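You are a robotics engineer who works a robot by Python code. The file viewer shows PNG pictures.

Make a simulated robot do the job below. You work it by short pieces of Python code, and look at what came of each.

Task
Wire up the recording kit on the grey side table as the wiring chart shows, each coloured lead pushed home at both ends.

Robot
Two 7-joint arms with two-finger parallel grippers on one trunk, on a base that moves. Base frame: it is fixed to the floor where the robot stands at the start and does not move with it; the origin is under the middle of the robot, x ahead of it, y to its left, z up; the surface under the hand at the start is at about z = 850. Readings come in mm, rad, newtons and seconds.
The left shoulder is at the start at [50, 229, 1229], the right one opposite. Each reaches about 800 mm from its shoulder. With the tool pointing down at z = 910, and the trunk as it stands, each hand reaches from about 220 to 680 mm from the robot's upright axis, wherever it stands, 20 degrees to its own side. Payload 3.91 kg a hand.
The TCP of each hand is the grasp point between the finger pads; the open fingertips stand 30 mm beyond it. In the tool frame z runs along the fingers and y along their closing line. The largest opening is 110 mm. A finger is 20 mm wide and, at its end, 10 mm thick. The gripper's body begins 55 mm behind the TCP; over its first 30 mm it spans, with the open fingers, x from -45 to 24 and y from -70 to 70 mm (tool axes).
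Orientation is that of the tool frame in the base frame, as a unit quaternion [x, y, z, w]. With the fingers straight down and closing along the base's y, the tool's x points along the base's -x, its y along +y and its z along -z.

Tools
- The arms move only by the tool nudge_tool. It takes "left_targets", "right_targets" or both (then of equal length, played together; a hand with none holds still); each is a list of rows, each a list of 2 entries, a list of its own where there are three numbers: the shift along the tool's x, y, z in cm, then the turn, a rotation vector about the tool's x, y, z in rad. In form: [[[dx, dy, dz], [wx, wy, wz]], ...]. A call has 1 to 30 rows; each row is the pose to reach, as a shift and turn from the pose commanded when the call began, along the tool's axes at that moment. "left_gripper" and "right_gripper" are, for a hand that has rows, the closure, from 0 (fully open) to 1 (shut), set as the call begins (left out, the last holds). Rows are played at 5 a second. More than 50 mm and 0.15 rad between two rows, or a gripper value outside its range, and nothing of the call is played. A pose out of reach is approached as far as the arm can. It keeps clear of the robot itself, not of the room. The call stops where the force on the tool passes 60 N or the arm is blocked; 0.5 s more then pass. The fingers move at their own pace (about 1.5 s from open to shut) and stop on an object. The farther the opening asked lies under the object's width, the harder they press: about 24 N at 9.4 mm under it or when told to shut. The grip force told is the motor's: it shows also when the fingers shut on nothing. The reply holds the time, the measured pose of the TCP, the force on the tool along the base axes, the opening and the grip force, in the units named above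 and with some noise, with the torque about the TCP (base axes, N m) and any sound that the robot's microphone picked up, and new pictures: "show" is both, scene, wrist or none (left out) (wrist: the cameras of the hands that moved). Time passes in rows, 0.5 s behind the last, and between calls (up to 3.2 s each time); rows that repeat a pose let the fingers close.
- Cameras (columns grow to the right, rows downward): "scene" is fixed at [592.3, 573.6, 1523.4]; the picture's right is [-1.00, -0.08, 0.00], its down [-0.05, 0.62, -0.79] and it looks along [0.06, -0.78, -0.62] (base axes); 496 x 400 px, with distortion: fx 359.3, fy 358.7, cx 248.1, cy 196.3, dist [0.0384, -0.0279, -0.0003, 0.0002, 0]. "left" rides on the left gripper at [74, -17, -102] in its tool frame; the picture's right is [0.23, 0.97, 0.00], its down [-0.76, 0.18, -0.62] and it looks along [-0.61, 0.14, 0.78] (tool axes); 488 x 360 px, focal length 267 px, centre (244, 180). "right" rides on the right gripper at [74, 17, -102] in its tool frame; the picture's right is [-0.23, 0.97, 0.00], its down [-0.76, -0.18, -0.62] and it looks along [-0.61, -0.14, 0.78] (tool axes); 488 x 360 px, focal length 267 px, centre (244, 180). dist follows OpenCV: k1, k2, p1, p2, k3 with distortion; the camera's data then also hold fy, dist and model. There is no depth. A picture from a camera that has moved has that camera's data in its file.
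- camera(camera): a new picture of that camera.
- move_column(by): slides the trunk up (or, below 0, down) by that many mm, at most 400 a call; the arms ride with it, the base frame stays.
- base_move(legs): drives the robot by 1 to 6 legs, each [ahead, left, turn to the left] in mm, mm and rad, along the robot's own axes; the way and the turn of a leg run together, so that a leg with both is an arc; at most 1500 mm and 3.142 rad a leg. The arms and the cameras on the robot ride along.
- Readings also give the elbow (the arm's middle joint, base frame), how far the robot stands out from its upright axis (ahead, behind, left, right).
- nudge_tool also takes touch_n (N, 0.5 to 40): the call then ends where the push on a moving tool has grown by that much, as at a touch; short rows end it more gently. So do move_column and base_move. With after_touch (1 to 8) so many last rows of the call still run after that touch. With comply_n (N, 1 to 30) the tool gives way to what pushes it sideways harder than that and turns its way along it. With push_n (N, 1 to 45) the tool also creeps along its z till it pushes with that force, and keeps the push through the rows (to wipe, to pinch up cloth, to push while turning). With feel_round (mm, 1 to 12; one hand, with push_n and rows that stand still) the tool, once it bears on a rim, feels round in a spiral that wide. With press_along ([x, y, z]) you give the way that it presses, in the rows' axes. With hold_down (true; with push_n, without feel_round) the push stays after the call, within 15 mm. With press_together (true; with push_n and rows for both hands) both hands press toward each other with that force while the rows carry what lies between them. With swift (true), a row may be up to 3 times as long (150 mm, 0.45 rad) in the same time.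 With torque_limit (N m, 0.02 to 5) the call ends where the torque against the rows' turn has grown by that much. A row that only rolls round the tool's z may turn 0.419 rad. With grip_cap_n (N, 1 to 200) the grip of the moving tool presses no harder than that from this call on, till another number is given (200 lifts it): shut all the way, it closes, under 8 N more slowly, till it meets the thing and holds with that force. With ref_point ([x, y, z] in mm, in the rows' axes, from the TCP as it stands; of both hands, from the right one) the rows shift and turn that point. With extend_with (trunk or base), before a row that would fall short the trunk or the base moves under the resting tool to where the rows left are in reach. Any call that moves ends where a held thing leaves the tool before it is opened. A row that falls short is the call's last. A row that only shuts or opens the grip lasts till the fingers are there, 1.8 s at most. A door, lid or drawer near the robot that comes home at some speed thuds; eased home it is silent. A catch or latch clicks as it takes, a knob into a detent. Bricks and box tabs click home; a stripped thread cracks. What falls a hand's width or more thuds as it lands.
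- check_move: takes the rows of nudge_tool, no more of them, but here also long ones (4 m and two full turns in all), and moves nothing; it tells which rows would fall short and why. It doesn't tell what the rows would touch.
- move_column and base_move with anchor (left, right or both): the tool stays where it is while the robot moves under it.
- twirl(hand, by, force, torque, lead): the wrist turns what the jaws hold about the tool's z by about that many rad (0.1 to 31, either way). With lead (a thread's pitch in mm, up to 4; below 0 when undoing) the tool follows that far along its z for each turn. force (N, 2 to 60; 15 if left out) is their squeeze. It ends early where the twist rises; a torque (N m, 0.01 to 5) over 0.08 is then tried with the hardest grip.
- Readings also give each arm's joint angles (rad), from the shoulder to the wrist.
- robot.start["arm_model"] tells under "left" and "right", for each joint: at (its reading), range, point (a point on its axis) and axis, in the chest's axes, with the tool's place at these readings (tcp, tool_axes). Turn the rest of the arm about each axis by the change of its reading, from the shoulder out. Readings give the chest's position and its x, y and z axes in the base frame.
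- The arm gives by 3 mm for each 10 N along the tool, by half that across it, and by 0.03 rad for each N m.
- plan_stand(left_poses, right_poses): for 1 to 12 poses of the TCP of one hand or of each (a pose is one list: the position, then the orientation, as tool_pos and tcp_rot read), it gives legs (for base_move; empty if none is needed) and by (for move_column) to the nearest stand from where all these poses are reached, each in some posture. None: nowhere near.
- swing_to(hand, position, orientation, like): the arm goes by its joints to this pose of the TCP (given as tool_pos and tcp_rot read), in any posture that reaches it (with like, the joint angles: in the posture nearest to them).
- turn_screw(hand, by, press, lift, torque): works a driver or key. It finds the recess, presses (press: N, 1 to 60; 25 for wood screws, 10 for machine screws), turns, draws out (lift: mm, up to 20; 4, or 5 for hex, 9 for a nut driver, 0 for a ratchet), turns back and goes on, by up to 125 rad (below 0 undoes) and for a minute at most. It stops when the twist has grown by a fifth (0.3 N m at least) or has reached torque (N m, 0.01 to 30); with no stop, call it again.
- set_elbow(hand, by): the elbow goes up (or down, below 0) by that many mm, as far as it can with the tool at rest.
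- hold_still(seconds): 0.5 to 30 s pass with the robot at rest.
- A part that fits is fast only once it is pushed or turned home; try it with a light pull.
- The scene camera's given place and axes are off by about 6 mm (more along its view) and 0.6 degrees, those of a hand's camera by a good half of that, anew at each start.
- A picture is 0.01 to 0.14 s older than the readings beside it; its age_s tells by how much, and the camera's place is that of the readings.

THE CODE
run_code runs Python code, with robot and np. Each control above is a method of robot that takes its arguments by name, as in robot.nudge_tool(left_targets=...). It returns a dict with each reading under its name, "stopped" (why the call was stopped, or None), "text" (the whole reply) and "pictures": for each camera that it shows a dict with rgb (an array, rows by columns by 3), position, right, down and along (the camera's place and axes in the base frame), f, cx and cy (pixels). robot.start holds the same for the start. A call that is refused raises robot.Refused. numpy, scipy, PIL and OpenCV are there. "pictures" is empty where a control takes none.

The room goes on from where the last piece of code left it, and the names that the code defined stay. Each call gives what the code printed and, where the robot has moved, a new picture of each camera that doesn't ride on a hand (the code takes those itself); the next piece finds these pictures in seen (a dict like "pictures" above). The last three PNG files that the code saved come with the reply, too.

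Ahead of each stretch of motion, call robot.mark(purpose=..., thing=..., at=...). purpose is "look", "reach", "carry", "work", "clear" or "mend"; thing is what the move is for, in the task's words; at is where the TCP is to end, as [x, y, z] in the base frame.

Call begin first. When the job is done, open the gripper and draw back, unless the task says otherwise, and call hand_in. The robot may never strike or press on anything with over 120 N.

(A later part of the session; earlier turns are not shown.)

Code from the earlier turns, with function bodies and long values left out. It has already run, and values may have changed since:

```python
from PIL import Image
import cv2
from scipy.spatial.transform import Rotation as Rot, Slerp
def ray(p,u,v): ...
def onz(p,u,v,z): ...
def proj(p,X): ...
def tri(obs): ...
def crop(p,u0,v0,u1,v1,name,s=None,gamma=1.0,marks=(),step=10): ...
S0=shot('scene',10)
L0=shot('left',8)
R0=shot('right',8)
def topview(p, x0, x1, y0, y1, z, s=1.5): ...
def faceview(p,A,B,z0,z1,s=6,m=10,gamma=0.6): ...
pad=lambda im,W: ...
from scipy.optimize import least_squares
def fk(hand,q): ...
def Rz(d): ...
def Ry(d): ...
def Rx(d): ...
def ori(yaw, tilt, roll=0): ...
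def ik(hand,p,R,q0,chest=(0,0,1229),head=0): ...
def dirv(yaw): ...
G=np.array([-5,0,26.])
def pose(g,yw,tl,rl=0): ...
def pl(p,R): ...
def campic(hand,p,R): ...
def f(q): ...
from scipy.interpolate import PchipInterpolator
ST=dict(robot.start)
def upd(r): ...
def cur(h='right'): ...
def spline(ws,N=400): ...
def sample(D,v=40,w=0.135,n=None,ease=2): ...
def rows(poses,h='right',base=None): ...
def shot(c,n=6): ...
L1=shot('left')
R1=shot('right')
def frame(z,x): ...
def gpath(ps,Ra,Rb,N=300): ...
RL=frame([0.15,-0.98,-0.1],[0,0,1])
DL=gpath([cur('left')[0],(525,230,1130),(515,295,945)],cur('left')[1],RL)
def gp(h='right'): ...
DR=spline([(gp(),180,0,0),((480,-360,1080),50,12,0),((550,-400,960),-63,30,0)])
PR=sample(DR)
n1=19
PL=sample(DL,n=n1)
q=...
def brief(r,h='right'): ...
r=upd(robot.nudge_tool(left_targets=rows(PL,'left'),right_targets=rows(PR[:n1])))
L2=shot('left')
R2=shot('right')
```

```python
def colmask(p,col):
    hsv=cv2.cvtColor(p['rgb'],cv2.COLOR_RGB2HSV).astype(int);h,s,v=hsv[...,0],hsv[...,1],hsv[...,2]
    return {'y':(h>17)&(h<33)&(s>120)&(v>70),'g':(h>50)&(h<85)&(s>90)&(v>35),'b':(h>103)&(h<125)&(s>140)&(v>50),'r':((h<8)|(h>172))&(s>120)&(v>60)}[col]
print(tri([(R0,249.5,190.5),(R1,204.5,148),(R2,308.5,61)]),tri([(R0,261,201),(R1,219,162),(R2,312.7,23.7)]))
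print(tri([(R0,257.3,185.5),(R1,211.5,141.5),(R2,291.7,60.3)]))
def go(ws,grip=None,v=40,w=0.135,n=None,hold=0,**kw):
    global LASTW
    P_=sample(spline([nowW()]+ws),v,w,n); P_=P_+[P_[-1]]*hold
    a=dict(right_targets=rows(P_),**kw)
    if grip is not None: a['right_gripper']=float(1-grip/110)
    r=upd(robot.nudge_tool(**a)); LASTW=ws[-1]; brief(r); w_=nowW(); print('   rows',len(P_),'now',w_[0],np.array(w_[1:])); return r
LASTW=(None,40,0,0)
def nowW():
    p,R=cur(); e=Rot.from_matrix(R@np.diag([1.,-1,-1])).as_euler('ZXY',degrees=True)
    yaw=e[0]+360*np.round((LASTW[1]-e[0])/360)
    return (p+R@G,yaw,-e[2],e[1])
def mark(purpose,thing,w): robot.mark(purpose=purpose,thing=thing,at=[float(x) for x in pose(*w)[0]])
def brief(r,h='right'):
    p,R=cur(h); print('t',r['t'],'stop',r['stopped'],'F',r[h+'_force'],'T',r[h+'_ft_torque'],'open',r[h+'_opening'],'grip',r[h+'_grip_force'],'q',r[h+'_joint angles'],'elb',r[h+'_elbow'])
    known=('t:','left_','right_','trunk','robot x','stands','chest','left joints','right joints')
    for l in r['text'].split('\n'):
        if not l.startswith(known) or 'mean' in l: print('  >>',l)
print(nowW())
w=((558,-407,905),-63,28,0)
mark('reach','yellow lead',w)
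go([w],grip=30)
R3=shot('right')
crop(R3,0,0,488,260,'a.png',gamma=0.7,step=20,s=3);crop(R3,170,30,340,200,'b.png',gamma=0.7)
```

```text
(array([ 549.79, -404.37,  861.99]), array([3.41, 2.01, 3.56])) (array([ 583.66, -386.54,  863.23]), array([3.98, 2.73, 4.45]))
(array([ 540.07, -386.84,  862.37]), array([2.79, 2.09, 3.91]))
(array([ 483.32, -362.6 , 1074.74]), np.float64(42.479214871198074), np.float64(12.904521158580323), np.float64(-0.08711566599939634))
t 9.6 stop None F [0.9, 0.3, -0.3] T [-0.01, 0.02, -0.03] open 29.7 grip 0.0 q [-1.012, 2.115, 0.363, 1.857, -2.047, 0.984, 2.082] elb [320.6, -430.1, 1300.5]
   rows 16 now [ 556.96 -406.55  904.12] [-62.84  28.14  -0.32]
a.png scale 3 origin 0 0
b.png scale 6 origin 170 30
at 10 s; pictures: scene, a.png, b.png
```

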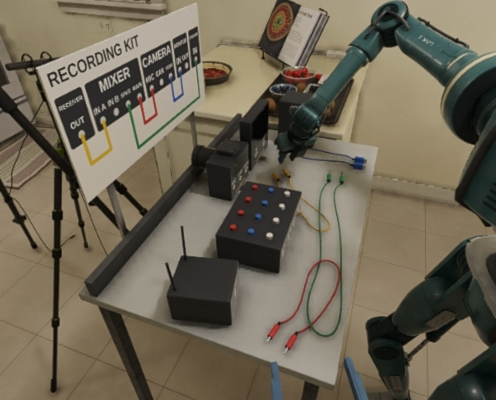

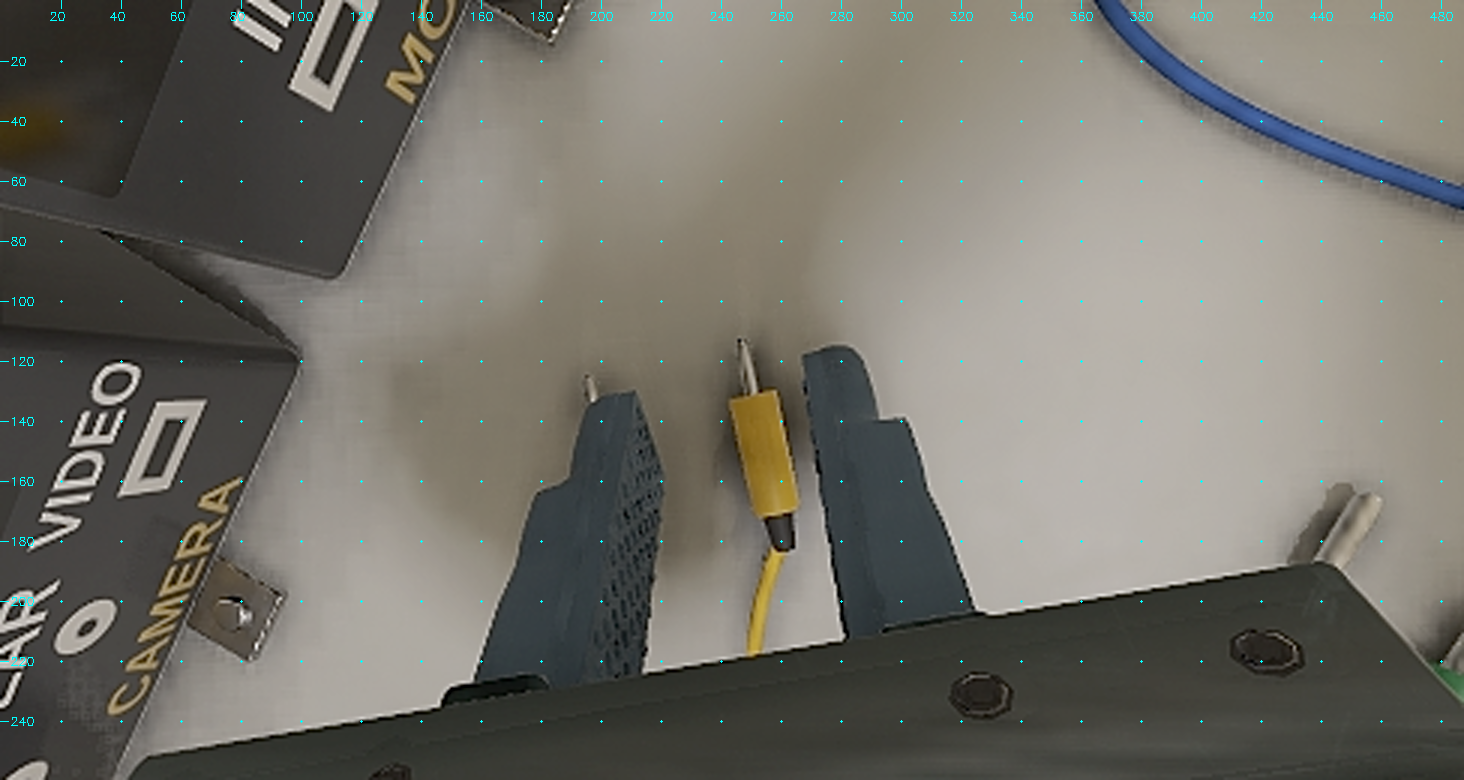

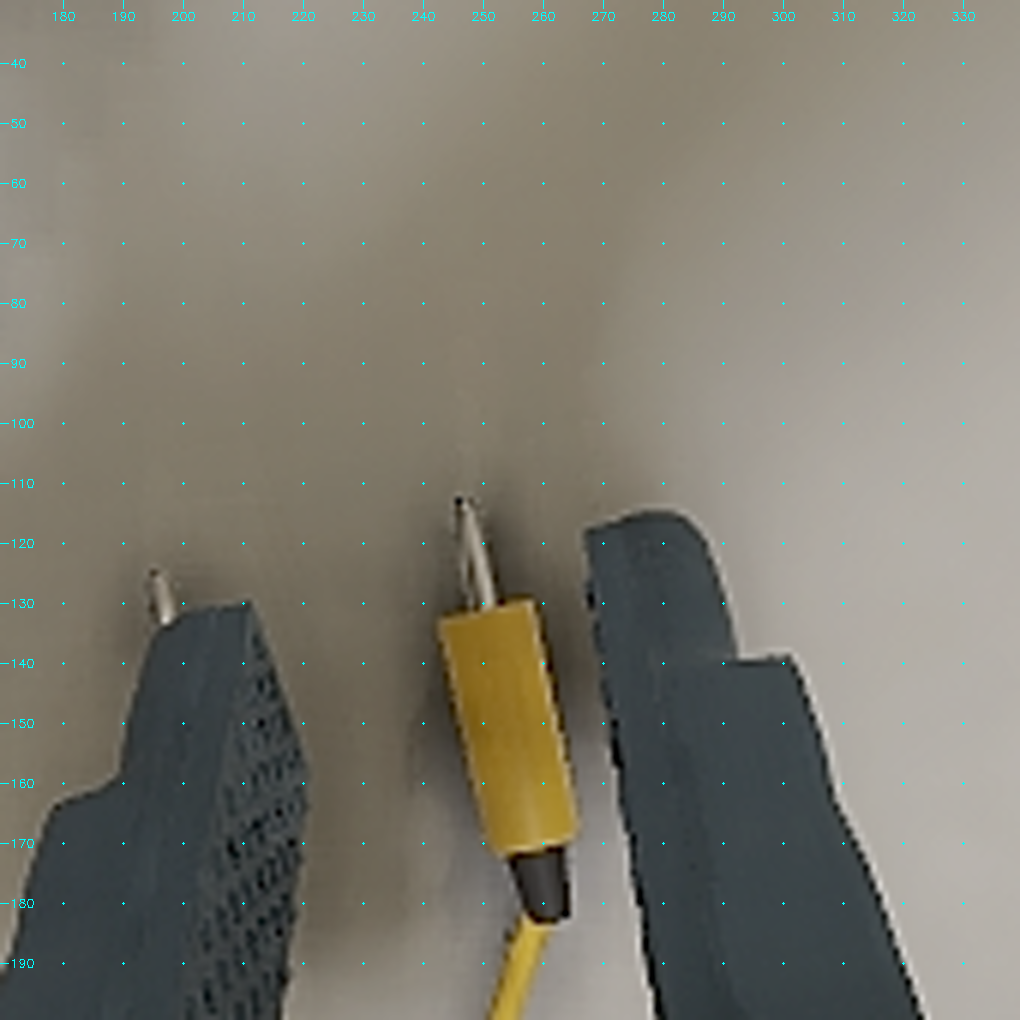

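```python
def up(p,u,v,r,s=6):
    M=np.array([[1/s,0,u-r],[0,1/s,v-r]]);n=int(2*r*s)+1
    return cv2.warpAffine(p['rgb'],M,(n,n),flags=cv2.INTER_CUBIC|cv2.WARP_INVERSE_MAP,borderMode=cv2.BORDER_REPLICATE)
DBG=[]
def blob(p,u,v,r,kind):
    s=6;im=up(p,u,v,r,s);f=im.astype(float)+1;S=f.sum(2)+30
    sc={'y':(f[...,0]+f[...,1]-2*f[...,2])/S,'g':(2*f[...,1]-f[...,0]-f[...,2])/S,'r':(2*f[...,0]-f[...,1]-f[...,2])/S,'b':(2*f[...,2]-f[...,0]-f[...,1])/S,'w':f.mean(2)}[kind[0]]
    n=len(sc);c=n//2;k=int(n*.3)
    hi_=np.percentile(sc[c-k:c+k,c-k:c+k],92 if kind[0]=='w' else 85);lo_=np.percentile(sc,25)
    m=(sc>(hi_+lo_)/2).astype(np.uint8)
    if len(kind)>1:
        kk=int(r*s*.3)|1; m=cv2.morphologyEx(m,cv2.MORPH_OPEN,cv2.getStructuringElement(cv2.MORPH_ELLIPSE,(kk,kk)))
    cs=[cv2.convexHull(x) for x in cv2.findContours(m,cv2.RETR_EXTERNAL,cv2.CHAIN_APPROX_NONE)[0] if cv2.contourArea(x)>100]
    def cen(x): M=cv2.moments(x);return np.array([M['m10'],M['m01']])/M['m00']
    b=min(cs,key=lambda x:np.linalg.norm(cen(x)-c));ce=cen(b)
    d=((im/255.)**.7*255).astype(np.uint8);cv2.drawContours(d,[b],0,(255,0,255),1);cv2.drawMarker(d,tuple(int(x) for x in ce.round()),(0,255,255),0,8,1);DBG.append(cv2.resize(d,(140,140)))
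    return ce/s+[u-r,v-r]
def dbg(name):
    global DBG
    D=DBG+[np.zeros((140,140,3),np.uint8)]*(-len(DBG)%10)
    Image.fromarray(np.vstack([np.hstack(D[i:i+10]) for i in range(0,len(D),10)])).save(name);DBG=[]
PIC=dict(S0=S0,L0=L0,L1=L1,L2=L2,R0=R0,R1=R1,R2=R2,R3=R3)
OBS={}
def add(name,pic,u,v,r=None,kind=None):
    OBS[(name,pic)]=np.array([u,v],float) if r is None else blob(PIC[pic],u,v,r,kind)
for a in [('y2','R0',249.5,190.5,11,'yo'),('y2','R1',204.5,148,12,'yo'),('y2','R2',308.5,61,17,'yo'),('y2','R3',254,151,26,'yo'),('y2','S0',286,173,7,'yo'),
('y1','R0',261,201,11,'yo'),('y1','R1',219,162,12,'yo'),('y1','R2',312.7,23.7,18,'yo'),('y1','L0',24,85,14,'yo'),('y1','S0',275,176,7,'yo'),
('g1','R0',242,133,13,'go'),('g1','R1',186,73,15,'go'),('g1','R2',244,145,16,'go'),('g1','S0',328.5,176.5,7,'go'),
('g2','R0',240,112,13,'go'),('g2','R1',180,44.5,16,'go'),('g2','R2',228,165,15,'go'),('g2','S0',341.5,177.5,7,'go'),
('r1','L0',315.5,143,10,'ro'),('r1','L1',310,78,12,'ro'),('r1','L2',186,136,19,'ro'),('r1','S0',273,330.5,11,'ro'),
('r2','L0',332,130.5,10,'ro'),('r2','L1',329,60,12,'ro'),('r2','L2',212.5,156,19,'ro'),('r2','S0',291,341,11,'ro'),
('b1','R0',183.5,88,15,'bo'),('b2','R0',158,87.5,15,'bo'),
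('kr1','S0',232.5,226.5,6,'r'),('kr1','L0',200.3,189,7,'r'),('kr1','L1',173,128,8,'r'),
('kr3','S0',247.7,199,6,'r'),('kr3','L0',142.5,167.5,8,'r'),('kr3','L1',102,97.5,9,'r'),('kr3','R1',356.5,196,8,'r'),
('kr4','S0',254.3,186.5,6,'r'),('kr4','L1',62,80,9,'r'),('kr4','R1',324,196,8,'r'),
('kb1','S0',250.5,231,6,'b'),('kb1','L0',209,173,7,'b'),('kb1','L1',182,105,8,'b'),
('kb4','S0',270.3,190,6,'b'),('kb4','L1',64.5,50,10,'b'),('kb4','R1',329.5,175,8,'b'),
('INA','L0',229.3,125,6,'w'),('INA','L1',205.7,46,7,'w'),('INA','L2',239,54.5,7,'w'),('INA','R0',460.3,169,7,'w'),('INA','R1',439,116,8,'w'),
('INB','L0',200.3,112,6,'w'),('INB','L2',253.5,46,6,'w'),('INB','R1',403.5,115.5,8,'w'),
('SPKR','L0',169.7,97.3,6,'w'),('SPKR','L2',265,39.5,6,'w'),
('MAIN','L0',136.5,82,7,'w'),('MAIN','R1',332,114.7,7,'w'),('MAIN','L2',275.5,34,5,'w'),
('OUT','L0',275.5,179,6,'w'),('OUT','L1',263.7,122.3,6,'w'),('OUT','L2',135.3,62,10,'w'),
('MIC','L1',45,100,9,'w'),('MIC','R1',288,209,6,'w'),('EAR','L1',12,86,9,'w'),('EAR','R1',263.3,208,6,'w'),('EAR','R3',28,208.5,14,'w'),
('VID','L0',35.5,141.7,12,'w'),('VID','R1',238.5,207.5,9,'w'),('VID','R3',53.5,148.7,20,'w'),('MON','R1',191,206.5,9,'w'),('SP','R1',61,137.7,8,'w')]:
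    add(*a)
dbg('a.png')
ws=[((555,-406,856),-63,28,0),((520,-380,930),-50,28,0),((450,-200,940),-25,28,0),((480,0,900),-14,28,0),((546,-16,885),-14,28,0),((480,0,930),-14,28,0),((645,100,885),-3,28,0)]
print(robot.check_move(right_targets=rows([pose(*w) for w in ws]))['text'])
```

```text
right hand would fall short: row 3, 4, 5, 6, 7 (row 3: joint 4 at its end (1 is at the shoulder); short by 24.0 mm and 0.052 rad; another posture of the arm reaches the last pose; with extend_with the robot looks for a place from which the rows are in reach)
at 10 s; pictures: scene, a.png
```

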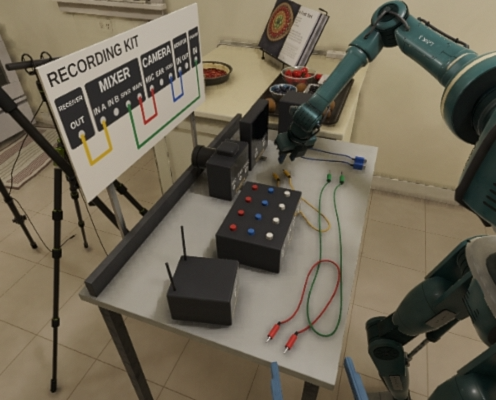

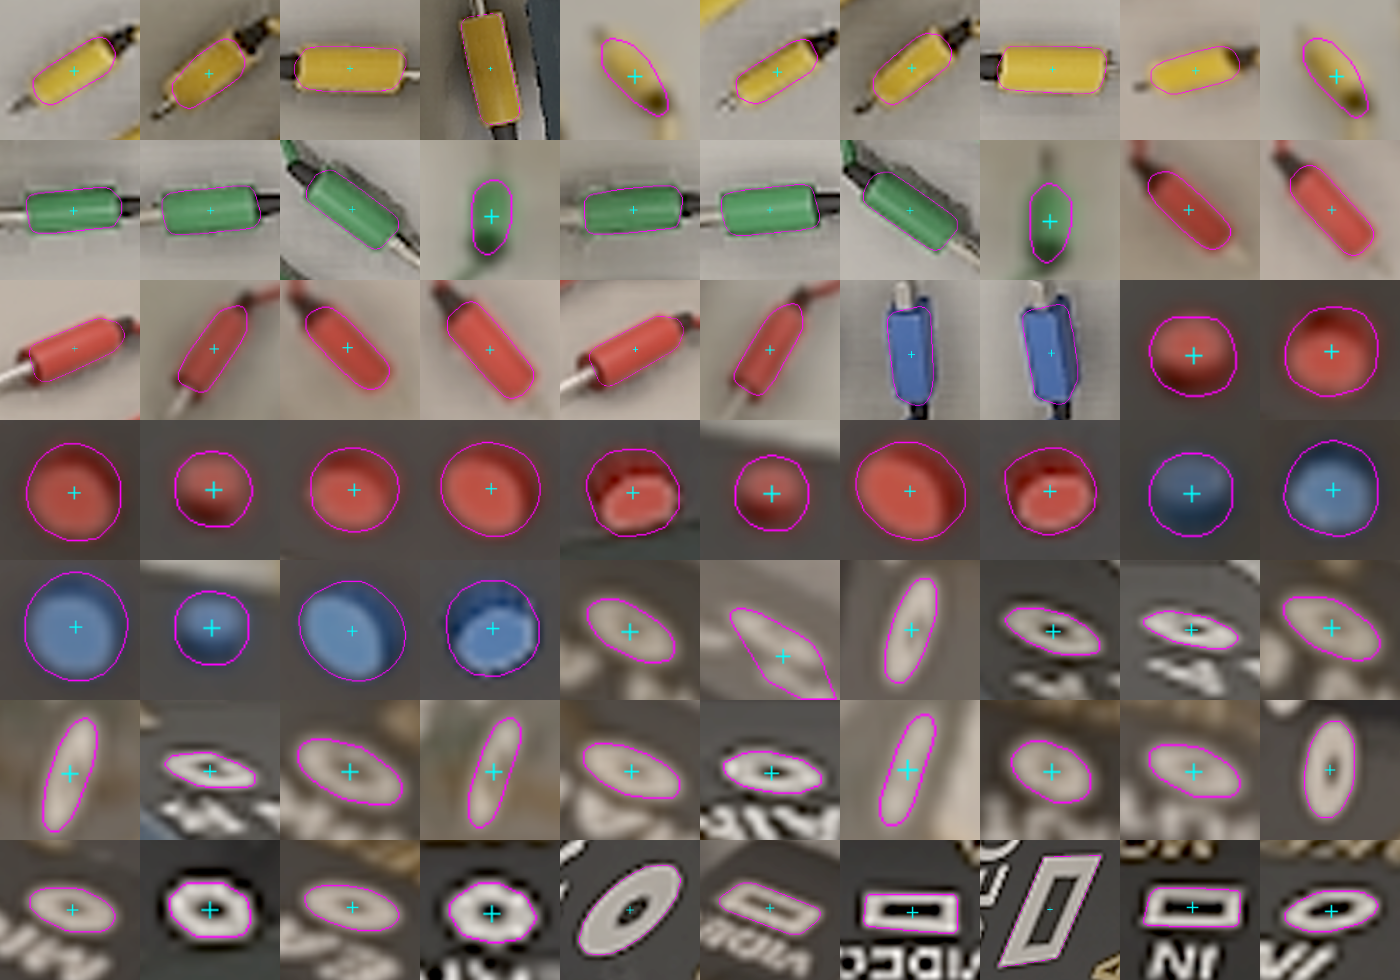

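```python
del OBS[('INA','L1')]
for k in ['y1','y2','g1','g2']: del OBS[(k,'S0')]
R0['tcp']=(np.array(robot.start['right_tool_pos']),Rot.from_quat(robot.start['right_tcp_rot']).as_matrix());R0['open']=110.1
def corr(p,c,e=None):
    M=np.stack([p['right'],p['down'],p['along']],1);q=dict(p)
    c6=c[:6] if e is None else c[:6]+e
    q['position']=p['position']+M@c6[:3];M2=M@Rot.from_rotvec(np.radians(c6[3:6])).as_matrix()
    q['right'],q['down'],q['along']=M2.T;q['f']=p['f']*(1+c[6]/100);q['fy']=p.get('fy',p['f'])*(1+c[6]/100);q['cx']=p['cx']-0.5;q['cy']=p['cy']-0.5
    return q
FING=[('R2',(10,-55.05,30),(145.3,144.5)),('R2',(-10,-55.05,30),(159,170)),('R2',(10,55.05,30),(342.3,101.5)),('R2',(-10,55.05,30),(342,133)),
('R3',(10,-14.85,30),(211,129.7)),('R3',(-10,-14.85,30),(221,157)),('R3',(10,14.85,30),(266.7,117.8))]
def BA(verbose=True,fw=1.0):
    global CAL,PT,EP,FO
    names=sorted({n for n,_ in OBS if sum(1 for m,_ in OBS if m==n)>1});pics=sorted({p for n,p in OBS if n in names})
    X0=np.array([tri([(PIC[p],*OBS[(m,p)]) for m,p in OBS if m==n])[0] for n in names])
    cams=['scene','left','right'];sig={'scene':[6,6,9,.6,.6,.6,.3],'left':[3,3,4,.35,.35,.35,.3],'right':[3,3,4,.35,.35,.35,.3]}
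    by={p:([names.index(n) for n,q in OBS if q==p and n in names],np.array([OBS[(n,q)] for n,q in OBS if q==p and n in names])) for p in pics}
    def un(x): return dict(zip(cams,x[:21].reshape(3,7))),x[21:25],dict(zip(pics,x[25:25+6*len(pics)].reshape(-1,6))),x[25+6*len(pics):].reshape(-1,3)
    def f(x,show=False):
        C,fo,E,X=un(x);r=[C[c]/sig[c] for c in cams]+[fo/[.5,.5,.5,1]]+[E[p]/[.4,.4,.4,.08,.08,.08] for p in pics]
        for p in pics:
            e=np.atleast_2d(proj(corr(PIC[p],C[PIC[p]['cam']],E[p]),X[by[p][0]]))-by[p][1];r.append(e.ravel()/.3)
            if show: print(p,'rms',np.sqrt((e**2).mean()).round(2),'E',E[p])
        for p,t,uv in FING:
            t=np.array(t)+[fo[0]+np.sign(t[0])*fo[1],np.sign(t[1])*fo[2],fo[3]]
            e=proj(corr(PIC[p],C['right']),PIC[p]['tcp'][0]+PIC[p]['tcp'][1]@t)-uv;r.append(e/.7*fw)
            if show: print('fing',e)
        return np.concatenate(r)
    s=least_squares(f,np.r_[np.zeros(25+6*len(pics)),X0.ravel()],loss='soft_l1',f_scale=2.5,max_nfev=30)
    CAL,FO,EP,X=un(s.x);PT=dict(zip(names,X))
    if verbose: f(s.x,True);print(CAL,FO)
    return s.cost
print(BA())
for k,v in PT.items(): print(k,v)
for p in [R0,R1,R2,R3]: print(p['tcp'][1].T@(p['position']-p['tcp'][0]),p['tcp'][1].T@(corr(p,CAL['right'])['position']-p['tcp'][0]),(p['tcp'][1].T@p['along']).round(4).tolist())
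```

```text
L0 rms 0.09 E [ 0.2   0.01 -0.07 -0.    0.05  0.01]
L1 rms 0.07 E [-0.16 -0.05  0.    0.01 -0.05 -0.02]
L2 rms 0.05 E [-0.01  0.02  0.04 -0.01  0.01  0.  ]
R0 rms 0.09 E [-0.05  0.12 -0.03 -0.04  0.   -0.  ]
R1 rms 0.09 E [-0.02 -0.19  0.07  0.07 -0.01  0.02]
R2 rms 0.06 E [ 0.01  0.01 -0.04  0.   -0.    0.02]
R3 rms 0.03 E [-0.12  0.04 -0.02 -0.   -0.01 -0.02]
S0 rms 0.08 E [-0.01 -0.02 -0.   -0.   -0.   -0.  ]
fing [ 0.44 -0.21]
fing [0.47 0.08]
fing [ 0.21 -0.33]
fing [ 0.71 -0.17]
fing [0.07 0.16]
fing [-0.37  0.43]
fing [-1.45  0.16]
{'scene': array([-1.53, -3.52, -1.67, -0.15, -0.27, -0.05, -0.01]), 'left': array([ 1.72, -0.74, -2.88,  0.1 ,  0.11, -0.22, -0.13]), 'right': array([-0.23,  1.62, -2.85,  0.5 ,  0.23,  0.25,  0.02])} [ 0.08 -0.5   0.59  0.23]
13.168424013671604
EAR [ 697.46 -322.22  888.41]
INA [562.98 -17.98 889.8 ]
INB [549.34 -72.5  890.06]
MAIN [ 522.33 -181.1   890.31]
MIC [ 710.79 -273.9   888.55]
OUT [662.88 102.61 889.9 ]
SPKR [ 535.78 -126.91  890.16]
VID [ 684.06 -370.58  888.13]
g1 [ 419.12 -388.5   855.64]
g2 [ 379.63 -382.81  855.94]
kb1 [641.26 -37.12 938.17]
kb4 [ 600.25 -199.86  939.16]
kr1 [684.72 -47.68 938.65]
kr3 [ 657.53 -156.43  938.91]
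kr4 [ 644.25 -210.84  938.84]
r1 [577.73 163.59 856.96]
r2 [542.87 183.1  856.89]
y1 [ 588.74 -385.3   855.04]
y2 [ 553.11 -403.51  856.35]
[  74.96   19.25 -101.56] [  75.51   19.16 -104.81] [-0.606, -0.1449, 0.7822]
[  75.36   19.05 -101.66] [  75.91   18.96 -104.91] [-0.6064, -0.1457, 0.7816]
[  73.52   16.91 -101.11] [  74.07   16.8  -104.35] [-0.6077, -0.1421, 0.7813]
[  73.76   18.04 -101.51] [  74.31   17.94 -104.76] [-0.6082, -0.1445, 0.7805]
at 10 s; pictures: none, as the robot has not moved
```

```python
_a=np.array([-0.6077,-0.1421,0.7813]);_a/=np.linalg.norm(_a);_r=np.array([_a[1],-_a[0],0]);_r/=np.linalg.norm(_r);MN=np.stack([_r,np.cross(_a,_r),_a],1);print(MN.T)
MP=np.array([74,17.3,-101.6])
def toolof(p):
    M=np.stack([p['right'],p['down'],p['along']],1);R=Rot.from_matrix(M@MN.T).as_matrix();return p['position']-R@MP,R
for p in [R0,R1,R2,R3]:
    a,b=toolof(p);print(a-p['tcp'][0],np.degrees(Rot.from_matrix(b@p['tcp'][1].T).as_rotvec()));p['tcp']=(a,b)
print(np.array([robot.camera(camera='right')['pictures']['right']['position'] for i in range(4)]))
print(BA())
for k,v in PT.items(): print(k,v)
ch=np.array(ST['chest position']);print(ch)
for q0 in [np.array(ST['right_joint angles']),np.array([1.2,1.1,-1.6,1.7,-2.3,1.3,2.0])]:
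    q=q0
    for w in [nowW()]+ws:
        q,e,mg,pts=ik('right',*pose(*w),q,ch);print(q,round(e,1),round(mg,2),pts[3].round())
    print()
```

```text
[[-0.23  0.97  0.  ]
 [-0.76 -0.18 -0.62]
 [-0.61 -0.14  0.78]]
[-1.19  1.6  -0.14] [-0.15  0.11 -0.07]
[-1.53  1.29  0.03] [-0.2   0.08 -0.09]
[-0.52  0.04 -0.59] [-0.02 -0.01 -0.05]
[-0.52  0.04 -0.13] [ 0.11 -0.09 -0.06]
[[ 545.9 -422.7 1053.8]
 [ 545.9 -422.7 1053.8]
 [ 545.9 -422.7 1053.8]
 [ 545.9 -422.7 1053.8]]
L0 rms 0.09 E [ 0.2   0.01 -0.07 -0.    0.05  0.01]
L1 rms 0.07 E [-0.17 -0.05  0.    0.01 -0.06 -0.02]
L2 rms 0.05 E [-0.01  0.03  0.04 -0.01  0.01  0.  ]
R0 rms 0.1 E [-0.02  0.12 -0.03 -0.04  0.01  0.  ]
R1 rms 0.08 E [ 0.   -0.2   0.07  0.07 -0.    0.02]
R2 rms 0.06 E [ 0.02 -0.01 -0.05  0.01 -0.    0.02]
R3 rms 0.03 E [-0.08  0.01 -0.03  0.   -0.01 -0.01]
S0 rms 0.08 E [-0.01 -0.02 -0.   -0.   -0.   -0.  ]
fing [-0.06 -0.19]
fing [-0.02  0.08]
fing [-0.26 -0.22]
fing [ 0.28 -0.1 ]
fing [0.56 0.13]
fing [0.05 0.5 ]
fing [-0.35  0.04]
{'scene': array([-1.68, -3.55, -1.27, -0.16, -0.27, -0.02, -0.  ]), 'left': array([ 1.45, -0.74, -2.58,  0.11,  0.11, -0.18, -0.12]), 'right': array([-0.16,  1.76, -2.35,  0.54,  0.21,  0.27, -0.01])} [ 0.17 -0.5   0.72  0.3 ]
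11.033829061067003
EAR [ 697.38 -322.31  888.12]
INA [563.1  -18.12 889.62]
INB [549.44 -72.62 889.88]
MAIN [ 522.39 -181.17  890.13]
MIC [ 710.74 -274.02  888.27]
OUT [663.03 102.41 889.75]
SPKR [ 535.86 -127.01  889.98]
VID [ 683.95 -370.63  887.86]
g1 [ 419.13 -388.45  855.43]
g2 [ 379.66 -382.74  855.73]
kb1 [641.36 -37.3  937.95]
kb4 [ 600.28 -199.97  938.93]
kr1 [684.81 -47.87 938.43]
kr3 [ 657.57 -156.58  938.66]
kr4 [ 644.26 -210.96  938.6 ]
r1 [577.93 163.44 856.8 ]
r2 [543.09 182.98 856.72]
y1 [ 588.7  -385.34  854.74]
y2 [ 553.07 -403.49  856.1 ]
[ 119.9   60.3 1228. ]
[-0.97  2.18  0.28  1.86 -2.02  0.92  2.12] 0.0 0.18 [ 332. -419. 1314.]
[-1.14  2.24  0.29  1.79 -2.1   0.83  2.26] 0.0 0.01 [ 358. -408. 1292.]
[-0.74  2.01  0.16  2.11 -2.18  1.    1.98] 0.0 0.4 [ 274. -448. 1314.]
[-1.05  2.33  0.49  2.51 -2.38  1.18  2.3 ] 11.1 0.0 [ 368. -388. 1323.]
[-1.15  2.57  0.81  2.4  -2.2   1.05  2.21] 103.9 0.0 [ 420. -325. 1324.]
[-1.15  2.57  0.75  2.24 -2.19  0.94  2.09] 101.4 0.0 [ 420. -326. 1323.]
[-1.15  2.57  0.9   2.41 -2.13  1.12  2.18] 89.4 0.0 [ 420. -324. 1326.]
[-1.15  2.57  0.86  2.06 -2.06  0.75  1.71] 190.8 0.0 [ 420. -325. 1325.]

[ 1.15  1.3  -1.51  1.86 -2.28  1.37  1.81] 0.0 0.58 [ 264. -462. 1187.]
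[ 1.02  1.25 -1.49  1.79 -2.36  1.28  1.86] 0.0 0.51 [ 271. -456. 1168.]
[ 0.98  1.45 -1.31  2.11 -2.31  1.35  1.67] 0.0 0.4 [ 221. -474. 1200.]
[ 1.03  1.16 -1.48  2.51 -2.48  1.62  1.8 ] 11.1 0.0 [ 292. -446. 1158.]
[ 1.45  0.33 -1.97  2.17 -2.32  1.57  2.22] 0.0 0.34 [ 466. -252. 1184.]
[ 1.42  0.41 -1.93  1.99 -2.35  1.44  2.01] 0.0 0.52 [ 457. -276. 1178.]
[ 1.58  0.31 -1.98  2.22 -2.21  1.54  2.26] 0.0 0.3 [ 471. -247. 1224.]
[ 1.41  0.07 -1.85  1.41 -2.21  1.23  1.6 ] 0.0 0.47 [ 475. -171. 1172.]
at 10 s; pictures: none, as the robot has not moved
```

```python
def C(p): return corr(p,CAL[p['cam']])
def campose(): return toolof(robot.camera(camera='right')['pictures']['right'])
_shot=shot
def shot(c,n=6):
    p=_shot(c,n); p['tcp']=toolof(p) if c=='right' else campose(); return p
def cur(h='right'):
    if h=='right': return campose()
    return np.array(ST[h+'_tool_pos'],float),Rot.from_quat(ST[h+'_tcp_rot']).as_matrix()
c3=C(R3)
fr,re,tp=[onz(c3,*uv,856) for uv in [(250.3,131),(258.5,170.5),(246.5,112)]]
print(fr,re,tp,np.linalg.norm(fr-re),np.linalg.norm(tp-fr),np.degrees(np.arctan2(*(tp-re)[1::-1])),np.linalg.norm(onz(c3,246.5,153,856)-onz(c3,261.8,149.5,856)))
print(nowW())
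q=np.array(ST['right_joint angles'])
for wa,wb in [(((515,-370,950),-55,22,0),((470,-270,930),-45,20,0)),(((500,-350,950),-50,22,0),((465,-250,930),-40,20,0))]:
  qa,e,mg,pts=ik('right',*pose(*wa),q,ch)
  qb,e,mg,pts=ik('right',*pose(*wb),np.array([1.1,1.2,-1.5,2.1,-2.3,1.4,1.8]),ch);print(qa,qb,e,mg)
  for t in np.linspace(0,1,9):
    p,R,_=fk('right',qa+(qb-qa)*t);print((p+ch+R@G).round(),R[:,2])
```

```text
[ 559.6  -416.52  856.  ] [ 545.71 -389.74  856.  ] [ 565.95 -428.98  856.  ] 30.170804388328314 13.985522629900695 -62.720730430878525 11.783759257225539
(array([ 556.47, -406.47,  903.98]), np.float64(-62.902409334405924), np.float64(28.0815802999676), np.float64(-0.18912277013390252))
[-0.65  2.02  0.17  2.09 -1.95  1.03  1.89] [ 1.13  1.33 -1.47  2.35 -2.22  1.5   1.86] 0.014318722886344153 0.16664209618657866
[ 515. -370.  950.] [ 0.21 -0.31 -0.93]
[ 490. -401.  955.] [ 0.19 -0.34 -0.92]
[ 466. -413.  951.] [ 0.16 -0.35 -0.92]
[ 450. -407.  941.] [ 0.15 -0.33 -0.93]
[ 443. -388.  929.] [ 0.14 -0.29 -0.95]
[ 443. -360.  920.] [ 0.15 -0.25 -0.96]
[ 450. -328.  916.] [ 0.17 -0.23 -0.96]
[ 459. -296.  920.] [ 0.2  -0.22 -0.95]
[ 470. -270.  930.] [ 0.24 -0.24 -0.94]
[-0.62  1.99  0.15  2.19 -2.01  1.05  1.89] [ 1.14  1.3  -1.51  2.39 -2.24  1.51  1.85] 0.01644629375963159 0.12673568679752512
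[ 500. -350.  950.] [ 0.24 -0.29 -0.93]
[ 478. -378.  953.] [ 0.22 -0.32 -0.92]
[ 459. -387.  948.] [ 0.19 -0.32 -0.93]
[ 445. -380.  937.] [ 0.18 -0.3  -0.94]
[ 440. -361.  927.] [ 0.17 -0.26 -0.95]
[ 441. -333.  919.] [ 0.18 -0.23 -0.96]
[ 447. -302.  917.] [ 0.19 -0.2  -0.96]
[ 456. -273.  920.] [ 0.22 -0.2  -0.95]
[ 465. -250.  930.] [ 0.26 -0.22 -0.94]
at 10 s; pictures: none, as the robot has not moved
```

```python
def nw(): w_=nowW(); print('now',w_[0],np.array(w_[1:])); return w_
def step(w,n=2,grip=None,hold=0,**kw):
    global LASTW
    p0,R0_=cur();p1,R1_=pose(*w);sl=Slerp([0,1],Rot.from_matrix([R0_,R1_]));g0=p0+R0_@G;g1=p1+R1_@G
    P_=[]
    for t in np.arange(1,n+1)/n:
        R=sl(t).as_matrix();P_.append((g0+(g1-g0)*t-R@G,R))
    a=dict(right_targets=rows(P_+[P_[-1]]*hold),**kw)
    if grip is not None: a['right_gripper']=float(1-grip/110)
    r=upd(robot.nudge_tool(**a));LASTW=w;brief(r);nw();return r
g=fr-19*dirv(-62.7);g[2]=856.2
go([(g,-62.7,28,0)],v=22)
R4=shot('right');crop(R4,170,30,340,200,'b.png',gamma=0.7,marks=proj(C(R4),np.array([fr,re,tp])))
```

```text
t 10.8 stop None F [-1.2, -0.2, -0.4] T [0.02, 0.01, -0.01] open 29.7 grip 0.0 q [-1.141, 2.251, 0.286, 1.806, -2.114, 0.836, 2.278] elb [357.8, -404.1, 1294.0]
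   rows 4 now [ 552.85 -399.28  857.16] [-62.7   28.12  -0.24]
b.png scale 6 origin 170 30
at 11 s; pictures: scene, b.png
```

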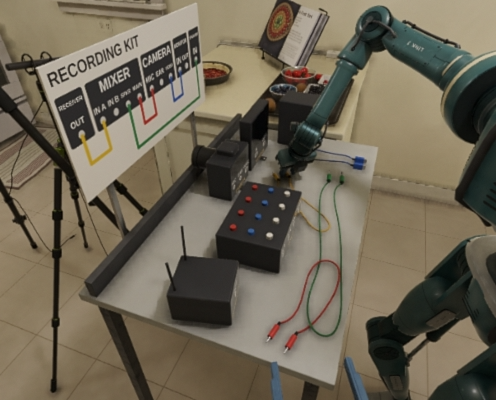

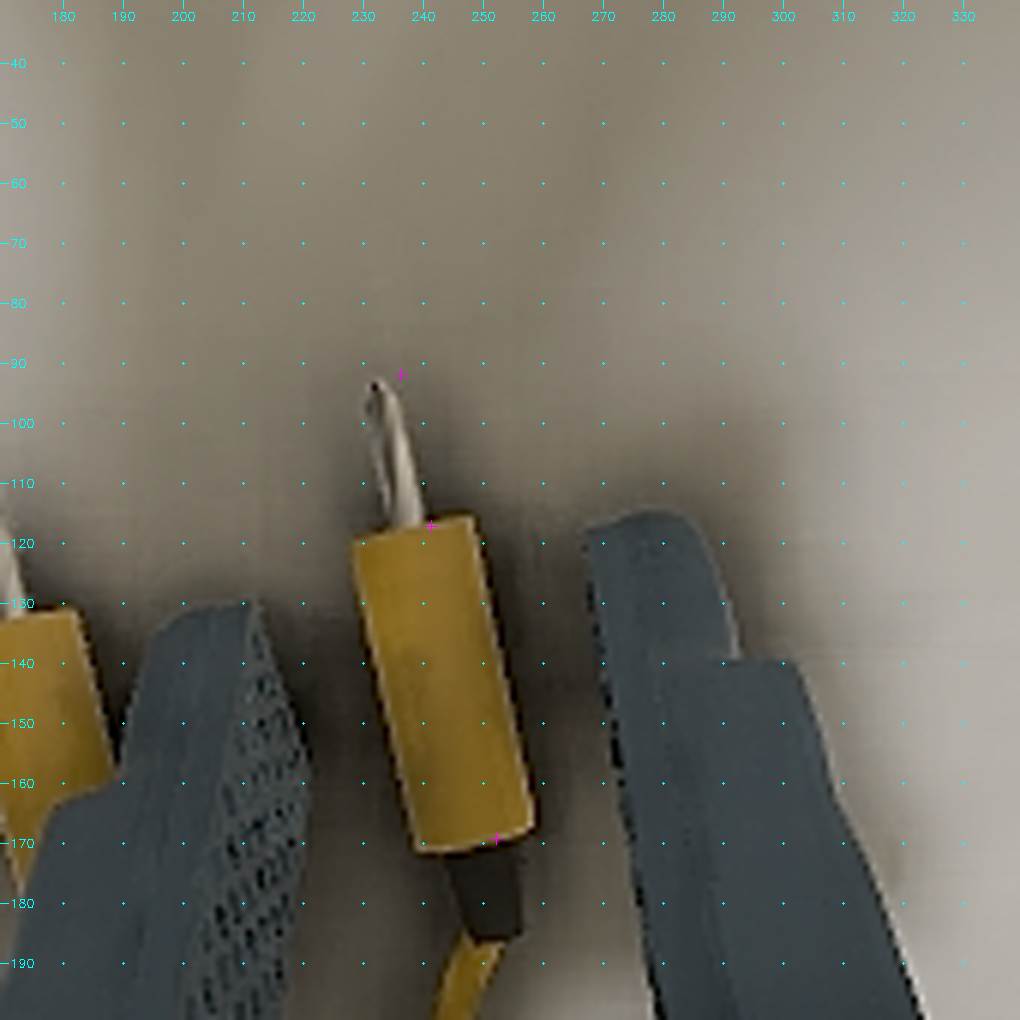

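```python
print(ST['text'])
print(campose()[0],pose(g,-62.7,28,0)[0])
r=robot.camera(camera='right');print({k:v for k,v in r.items() if k!='pictures'})
L3=shot('left');print(L3['position']-L2['position'],(L3['along']-L2['along'])*57.3)
for n,rr in [('OUT',10),('INA',7),('MAIN',5)]: print(blob(L3,*OBS[(n,'L2')],rr,'w')-OBS[(n,'L2')])
print(blob(L3,*OBS[('r2','L2')],19,'ro')-OBS[('r2','L2')])
DBG=[]
```

```text
t: 10.8
left_tool_pos: [514.2, 295.0, 945.5]
left_tcp_rot: [0.564, -0.484, 0.51, 0.433]
left_force: [-0.8, -0.1, 0.2]
left_ft_torque: [0.0, 0.02, 0.0]
left_opening: 110.0
left_grip_force: 0.1
left_joint angles: [0.972, 1.222, -1.696, 1.6, 0.079, 1.011, -2.318]
left_elbow: [271.5, 574.9, 1157.9]
right_tool_pos: [548.9, -394.8, 882.1]
right_tcp_rot: [0.829, -0.504, 0.207, 0.127]
right_force: [-1.2, -0.2, -0.4]
right_ft_torque: [0.02, 0.01, -0.01]
right_opening: 29.7
right_grip_force: 0.0
right_joint angles: [-1.141, 2.251, 0.286, 1.806, -2.114, 0.836, 2.278]
right_elbow: [357.8, -404.1, 1294.0]
right joints allow a turn about the tool's z of: [0.698, -5.411]
trunk travel left (down, up): [-449.0, 54.0]
robot x, y, heading: [120.7, 62.4, -0.002]
stands out: [476.0, 295.0, 573.0, 539.0]
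chest position: [119.8, 60.7, 1227.8]
chest axes: [[1.0, 0.0, 0.0], [0.0, 1.0, 0.0], [0.0, 0.0, 1.0]]
[ 549.34 -392.26  882.44] [ 547.31 -392.71  881.5 ]
{'stopped': None, 'text': 'taken', 'taken': ''}
[-0.8 -0.8  1.7] [-0.06  0.17 -0.18]
[-0.34 -0.29]
[-0.22 -0.54]
[-0.23 -0.6 ]
[ 0.07 -0.33]
at 11 s; pictures: none, as the robot has not moved
```

```python
for n in ['OUT','INA','MAIN','r2']: print(proj(C(L3),PT[n])-proj(C(L2),PT[n]))
Q=lambda q:Rot.from_quat(q).as_matrix()
PIC['R4']=R4
TC={'R0':(np.array(robot.start['right_tool_pos']),Q(robot.start['right_tcp_rot'])),'R1':(np.array([394.8,-295.3,1173.9]),Q([-.001,1,.001,0])),
'R2':pose((483.32,-362.6,1074.74),42.479,12.905,-0.087),'R3':pose((556.96,-406.55,904.12),-62.84,28.14,-.32),'R4':(np.array(ST['right_tool_pos']),Q(ST['right_tcp_rot'])),
'L0':(np.array(robot.start['left_tool_pos']),Q(robot.start['left_tcp_rot'])),'L1':(np.array([536.8,32.2,1228.7]),Q([0,1,-.001,0])),'L2':(np.array([514.3,295.1,945.4]),Q(ST['left_tcp_rot']))}
_a=np.array([-0.6077,0.1421,0.7813]);_a/=np.linalg.norm(_a);_r=np.array([_a[1],-_a[0],0]);_r/=np.linalg.norm(_r)
MNS={'right':(MN,MP),'left':(np.stack([_r,np.cross(_a,_r),_a],1),MP*[1,-1,1])}
def setpose(p,tc,wt):
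    if 'given' not in p: p['given']=(p['position'].copy(),Rot.from_matrix(np.stack([p['right'],p['down'],p['along']],1)).as_matrix())
    mn,mp=MNS[p['cam']];pos=tc[0]+tc[1]@mp;M=tc[1]@mn
    p['position']=wt*pos+(1-wt)*p['given'][0];M=Slerp([0,1],Rot.from_matrix([p['given'][1],M]))(wt).as_matrix()
    p['right'],p['down'],p['along']=M.T;p['tc']=tc;p['tcp']=(p['position']-M@mn.T@mp,M@mn.T)
add('y2','R4',243.5,143.5,34,'yo');DBG=[]
for a in [('y2t','R4',232.7,92.5),('y2t','R3',246.5,112),('y2t','R2',331.3,61.8)]: add(*a)
for wt in [0,.5,1]:
    for k in TC: setpose(PIC[k],TC[k],wt)
    print(wt,BA(wt==1),PT['y2'],PT['INA'],PT['VID'])
for k in TC: print(k,PIC[k]['given'][0]-PIC[k]['position'],np.degrees(Rot.from_matrix(PIC[k]['given'][1]@(TC[k][1]@MNS[PIC[k]['cam']][0]).T).as_rotvec()))
```

```text
[-1.06  0.1 ]
[-0.79 -0.25]
[-0.54 -0.59]
[-1.17  0.32]
0 16.243491208437455 [ 553.55 -403.22  856.38] [563.06 -17.9  889.81] [ 684.31 -370.27  888.08]
0.5 13.334106167499476 [ 553.7  -403.55  856.09] [563.54 -18.02 889.61] [ 684.43 -370.45  887.88]
L0 rms 0.09 E [-0.03  0.1   0.1  -0.04 -0.02 -0.04]
L1 rms 0.06 E [ 0.1  -0.06 -0.09  0.03  0.04  0.02]
L2 rms 0.05 E [-0.05 -0.06 -0.02  0.02 -0.    0.  ]
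R0 rms 0.08 E [ 0.01  0.08 -0.   -0.03  0.01 -0.01]
R1 rms 0.07 E [-0.1  -0.27 -0.02  0.09 -0.04 -0.  ]
R2 rms 0.09 E [ 0.23  0.13 -0.03 -0.03  0.05  0.04]
R3 rms 0.05 E [-0.26 -0.39 -0.07  0.05 -0.04 -0.01]
R4 rms 0.1 E [ 0.13  0.71  0.17 -0.07  0.01  0.01]
S0 rms 0.09 E [-0.01 -0.02  0.   -0.   -0.01 -0.  ]
fing [-0.14 -0.22]
fing [-0.16  0.05]
fing [-0.21 -0.28]
fing [ 0.35 -0.17]
fing [0.62 0.05]
fing [0.08 0.43]
fing [-0.51  0.01]
{'scene': array([-1.71, -3.8 ,  1.1 , -0.19, -0.32, -0.08,  0.02]), 'left': array([ 1.12, -0.86, -1.41,  0.29,  0.17, -0.22, -0.01]), 'right': array([ 0.09,  2.87, -1.76,  0.78,  0.17,  0.23, -0.09])} [-0.2  -0.55  0.61 -0.09]
1 16.20740222366698 [ 553.79 -403.89  855.8 ] [564.02 -18.17 889.39] [ 684.51 -370.65  887.64]
R0 [-0.97  1.95 -0.03] [-0.15  0.11 -0.07]
R1 [-1.37  1.75  0.07] [-0.2   0.08 -0.09]
R2 [-0.53  0.04 -0.59] [-0.02 -0.01 -0.05]
R3 [-0.74 -0.2  -0.19] [ 0.11 -0.09 -0.06]
R4 [0.65 2.7  0.39] [-0.07  0.11 -0.08]
L0 [-0.9 -0.5 -1.9] [-0.08 -0.04  0.1 ]
L1 [-1.4  -0.   -0.63] [0.13 0.08 0.11]
L2 [-0.95  0.62 -1.43] [-0.36 -0.14  0.02]
at 11 s; pictures: none, as the robot has not moved
```

```python
for k in TC: setpose(PIC[k],TC[k],.5)
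print(BA(False),CAL,FO)
def tcread(h): return np.array(ST[h+'_tool_pos'],float),Q(ST[h+'_tcp_rot'])
def shot(c,n=5):
    ps=[robot.camera(camera=c)['pictures'][c] for i in range(n)]
    p=dict(ps[-1]); p['rgb']=np.mean([q['rgb'].astype(float) for q in ps],0).round().astype(np.uint8);p['cam']=c
    if c!='scene': setpose(p,tcread(c),.5)
    return p
def cur(h='right'): return shot(h,1)['tcp']
def rel(ds,grip=None,**kw):
    # base-frame shifts (mm) from the commanded pose
    R=cur()[1];a=dict(right_targets=[[[float(x) for x in R.T@np.array(d,float)/10],[0,0,0]] for d in ds],**kw)
    if grip is not None: a['right_gripper']=float(1-grip/110)
    r=upd(robot.nudge_tool(**a));brief(r);nw();return r
rel([(0,0,-0.8)]*3,grip=0)
R5=shot('right');crop(R5,170,30,340,200,'b.png',gamma=0.7)
```

```text
13.334106167499476 {'scene': array([-1.57, -3.61, -0.07, -0.17, -0.31, -0.08,  0.01]), 'left': array([ 1.42, -0.84, -2.02,  0.2 ,  0.14, -0.24, -0.06]), 'right': array([-0.02,  2.33, -1.99,  0.65,  0.2 ,  0.23, -0.08])} [-0.06 -0.52  0.67  0.12]
t 11.9 stop None F [0.3, 1.0, 0.0] T [-0.01, -0.02, -0.04] open 10.8 grip 23.7 q [-1.145, 2.251, 0.288, 1.805, -2.115, 0.834, 2.279] elb [360.5, -406.4, 1295.4]
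  >> left_mean force: [0.21, 0.29, 0.29]
  >> right_mean force: [-0.1, 0.01, 0.35]
now [ 552.24 -400.09  855.74] [-62.68  28.1   -0.16]
b.png scale 6 origin 170 30
at 12 s; pictures: scene, b.png
```

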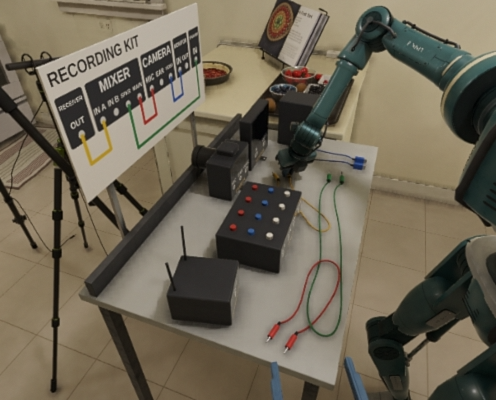

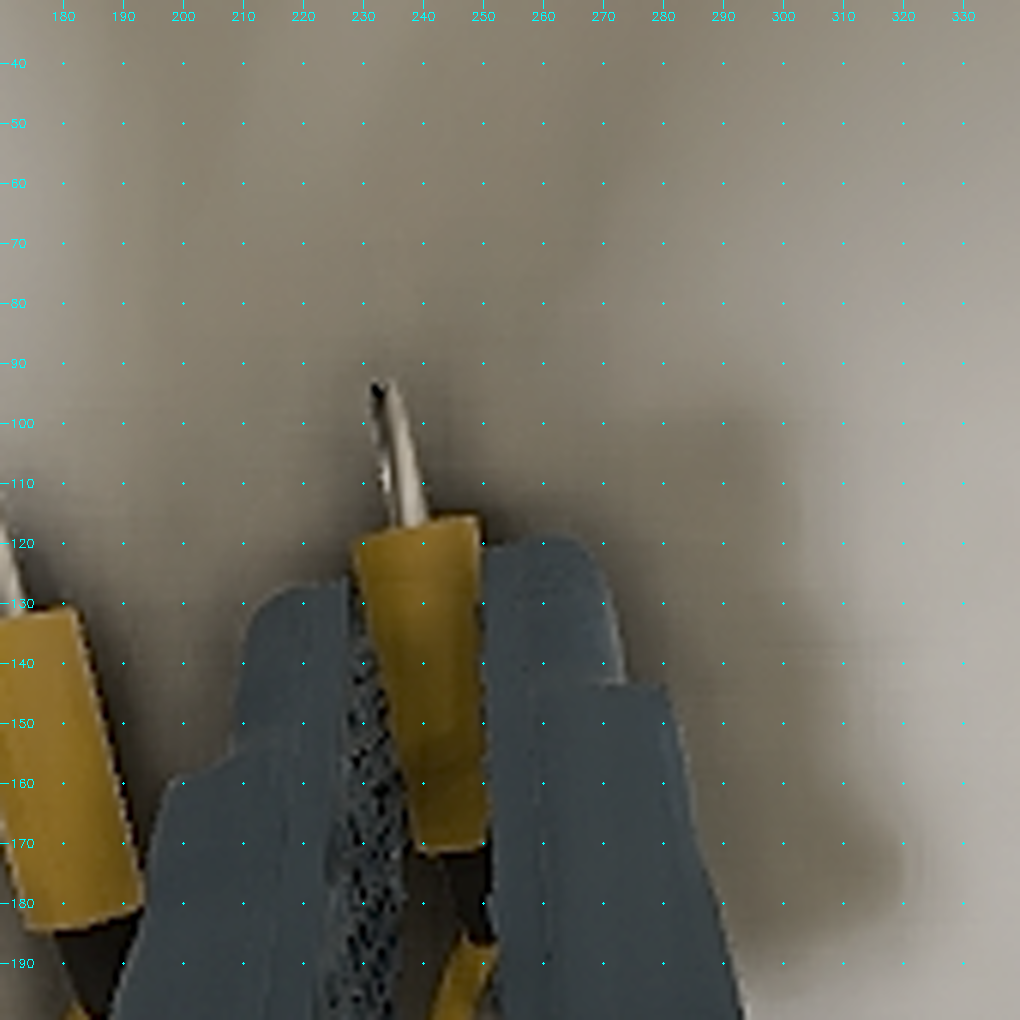

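```python
def intool(p,X): return p['tcp'][1].T@(np.array(X)-p['tcp'][0])
TIP=intool(R5,onz(C(R5),233.3,92.5,856));print('tip in tool',TIP, 'rel G',ori(0,28.1)@(TIP-G))
wa,wb=((515,-370,945),-55,22,0),((470,-270,925),-45,20,0)
dM=dirv(-14.0)
mark('carry','yellow lead',(PT['INA']-55*dM,-14,28,0))
go([((545,-395,895),-61,26,0),wa],v=25)
r=upd(robot.swing_to(hand='right',position=pl(*pose(*wb))[:3],orientation=pl(*pose(*wb))[3:],like=[1.13,1.33,-1.47,2.35,-2.22,1.5,1.86]));brief(r);LASTW=wb;nw()
ws=[((468,-170,905),-32,20,0),((485,-60,897),-19,25,0),(PT['INA']-55*dM,-14,28,0)]
print(robot.check_move(right_targets=rows(sample(spline([nowW()]+ws))+[pose(PT['INA']-18*dM,-14,28,0)]))['text'])
R6=shot('right');crop(R6,170,30,340,200,'b.png',gamma=0.7);S1=shot('scene');crop(S1,160,80,400,380,'a.png',gamma=.7,step=20)
```

```text
tip in tool [23.32  0.39 40.83] rel G [31.97 -0.39  0.26]
t 13.6 stop None F [-0.7, 0.2, -0.1] T [0.04, 0.0, 0.02] open 10.8 grip 24.3 q [-0.634, 2.108, 0.084, 2.094, -1.936, 0.922, 1.953] elb [281.7, -435.3, 1344.0]
   rows 6 now [ 512.77 -370.32  944.84] [-55.06  22.05   0.33]
t 17.2 stop None F [-0.4, 0.0, 0.5] T [0.0, 0.01, 0.0] open 10.8 grip 24.3 q [1.052, 1.323, -1.419, 2.34, -2.248, 1.503, 1.859] elb [254.9, -465.3, 1183.1]
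now [ 470.57 -268.89  924.8 ] [-44.87  20.23  -0.02]
every row is in reach
b.png scale 6 origin 170 30
a.png scale 3 origin 160 80
at 17 s; pictures: scene, b.png, a.png
```

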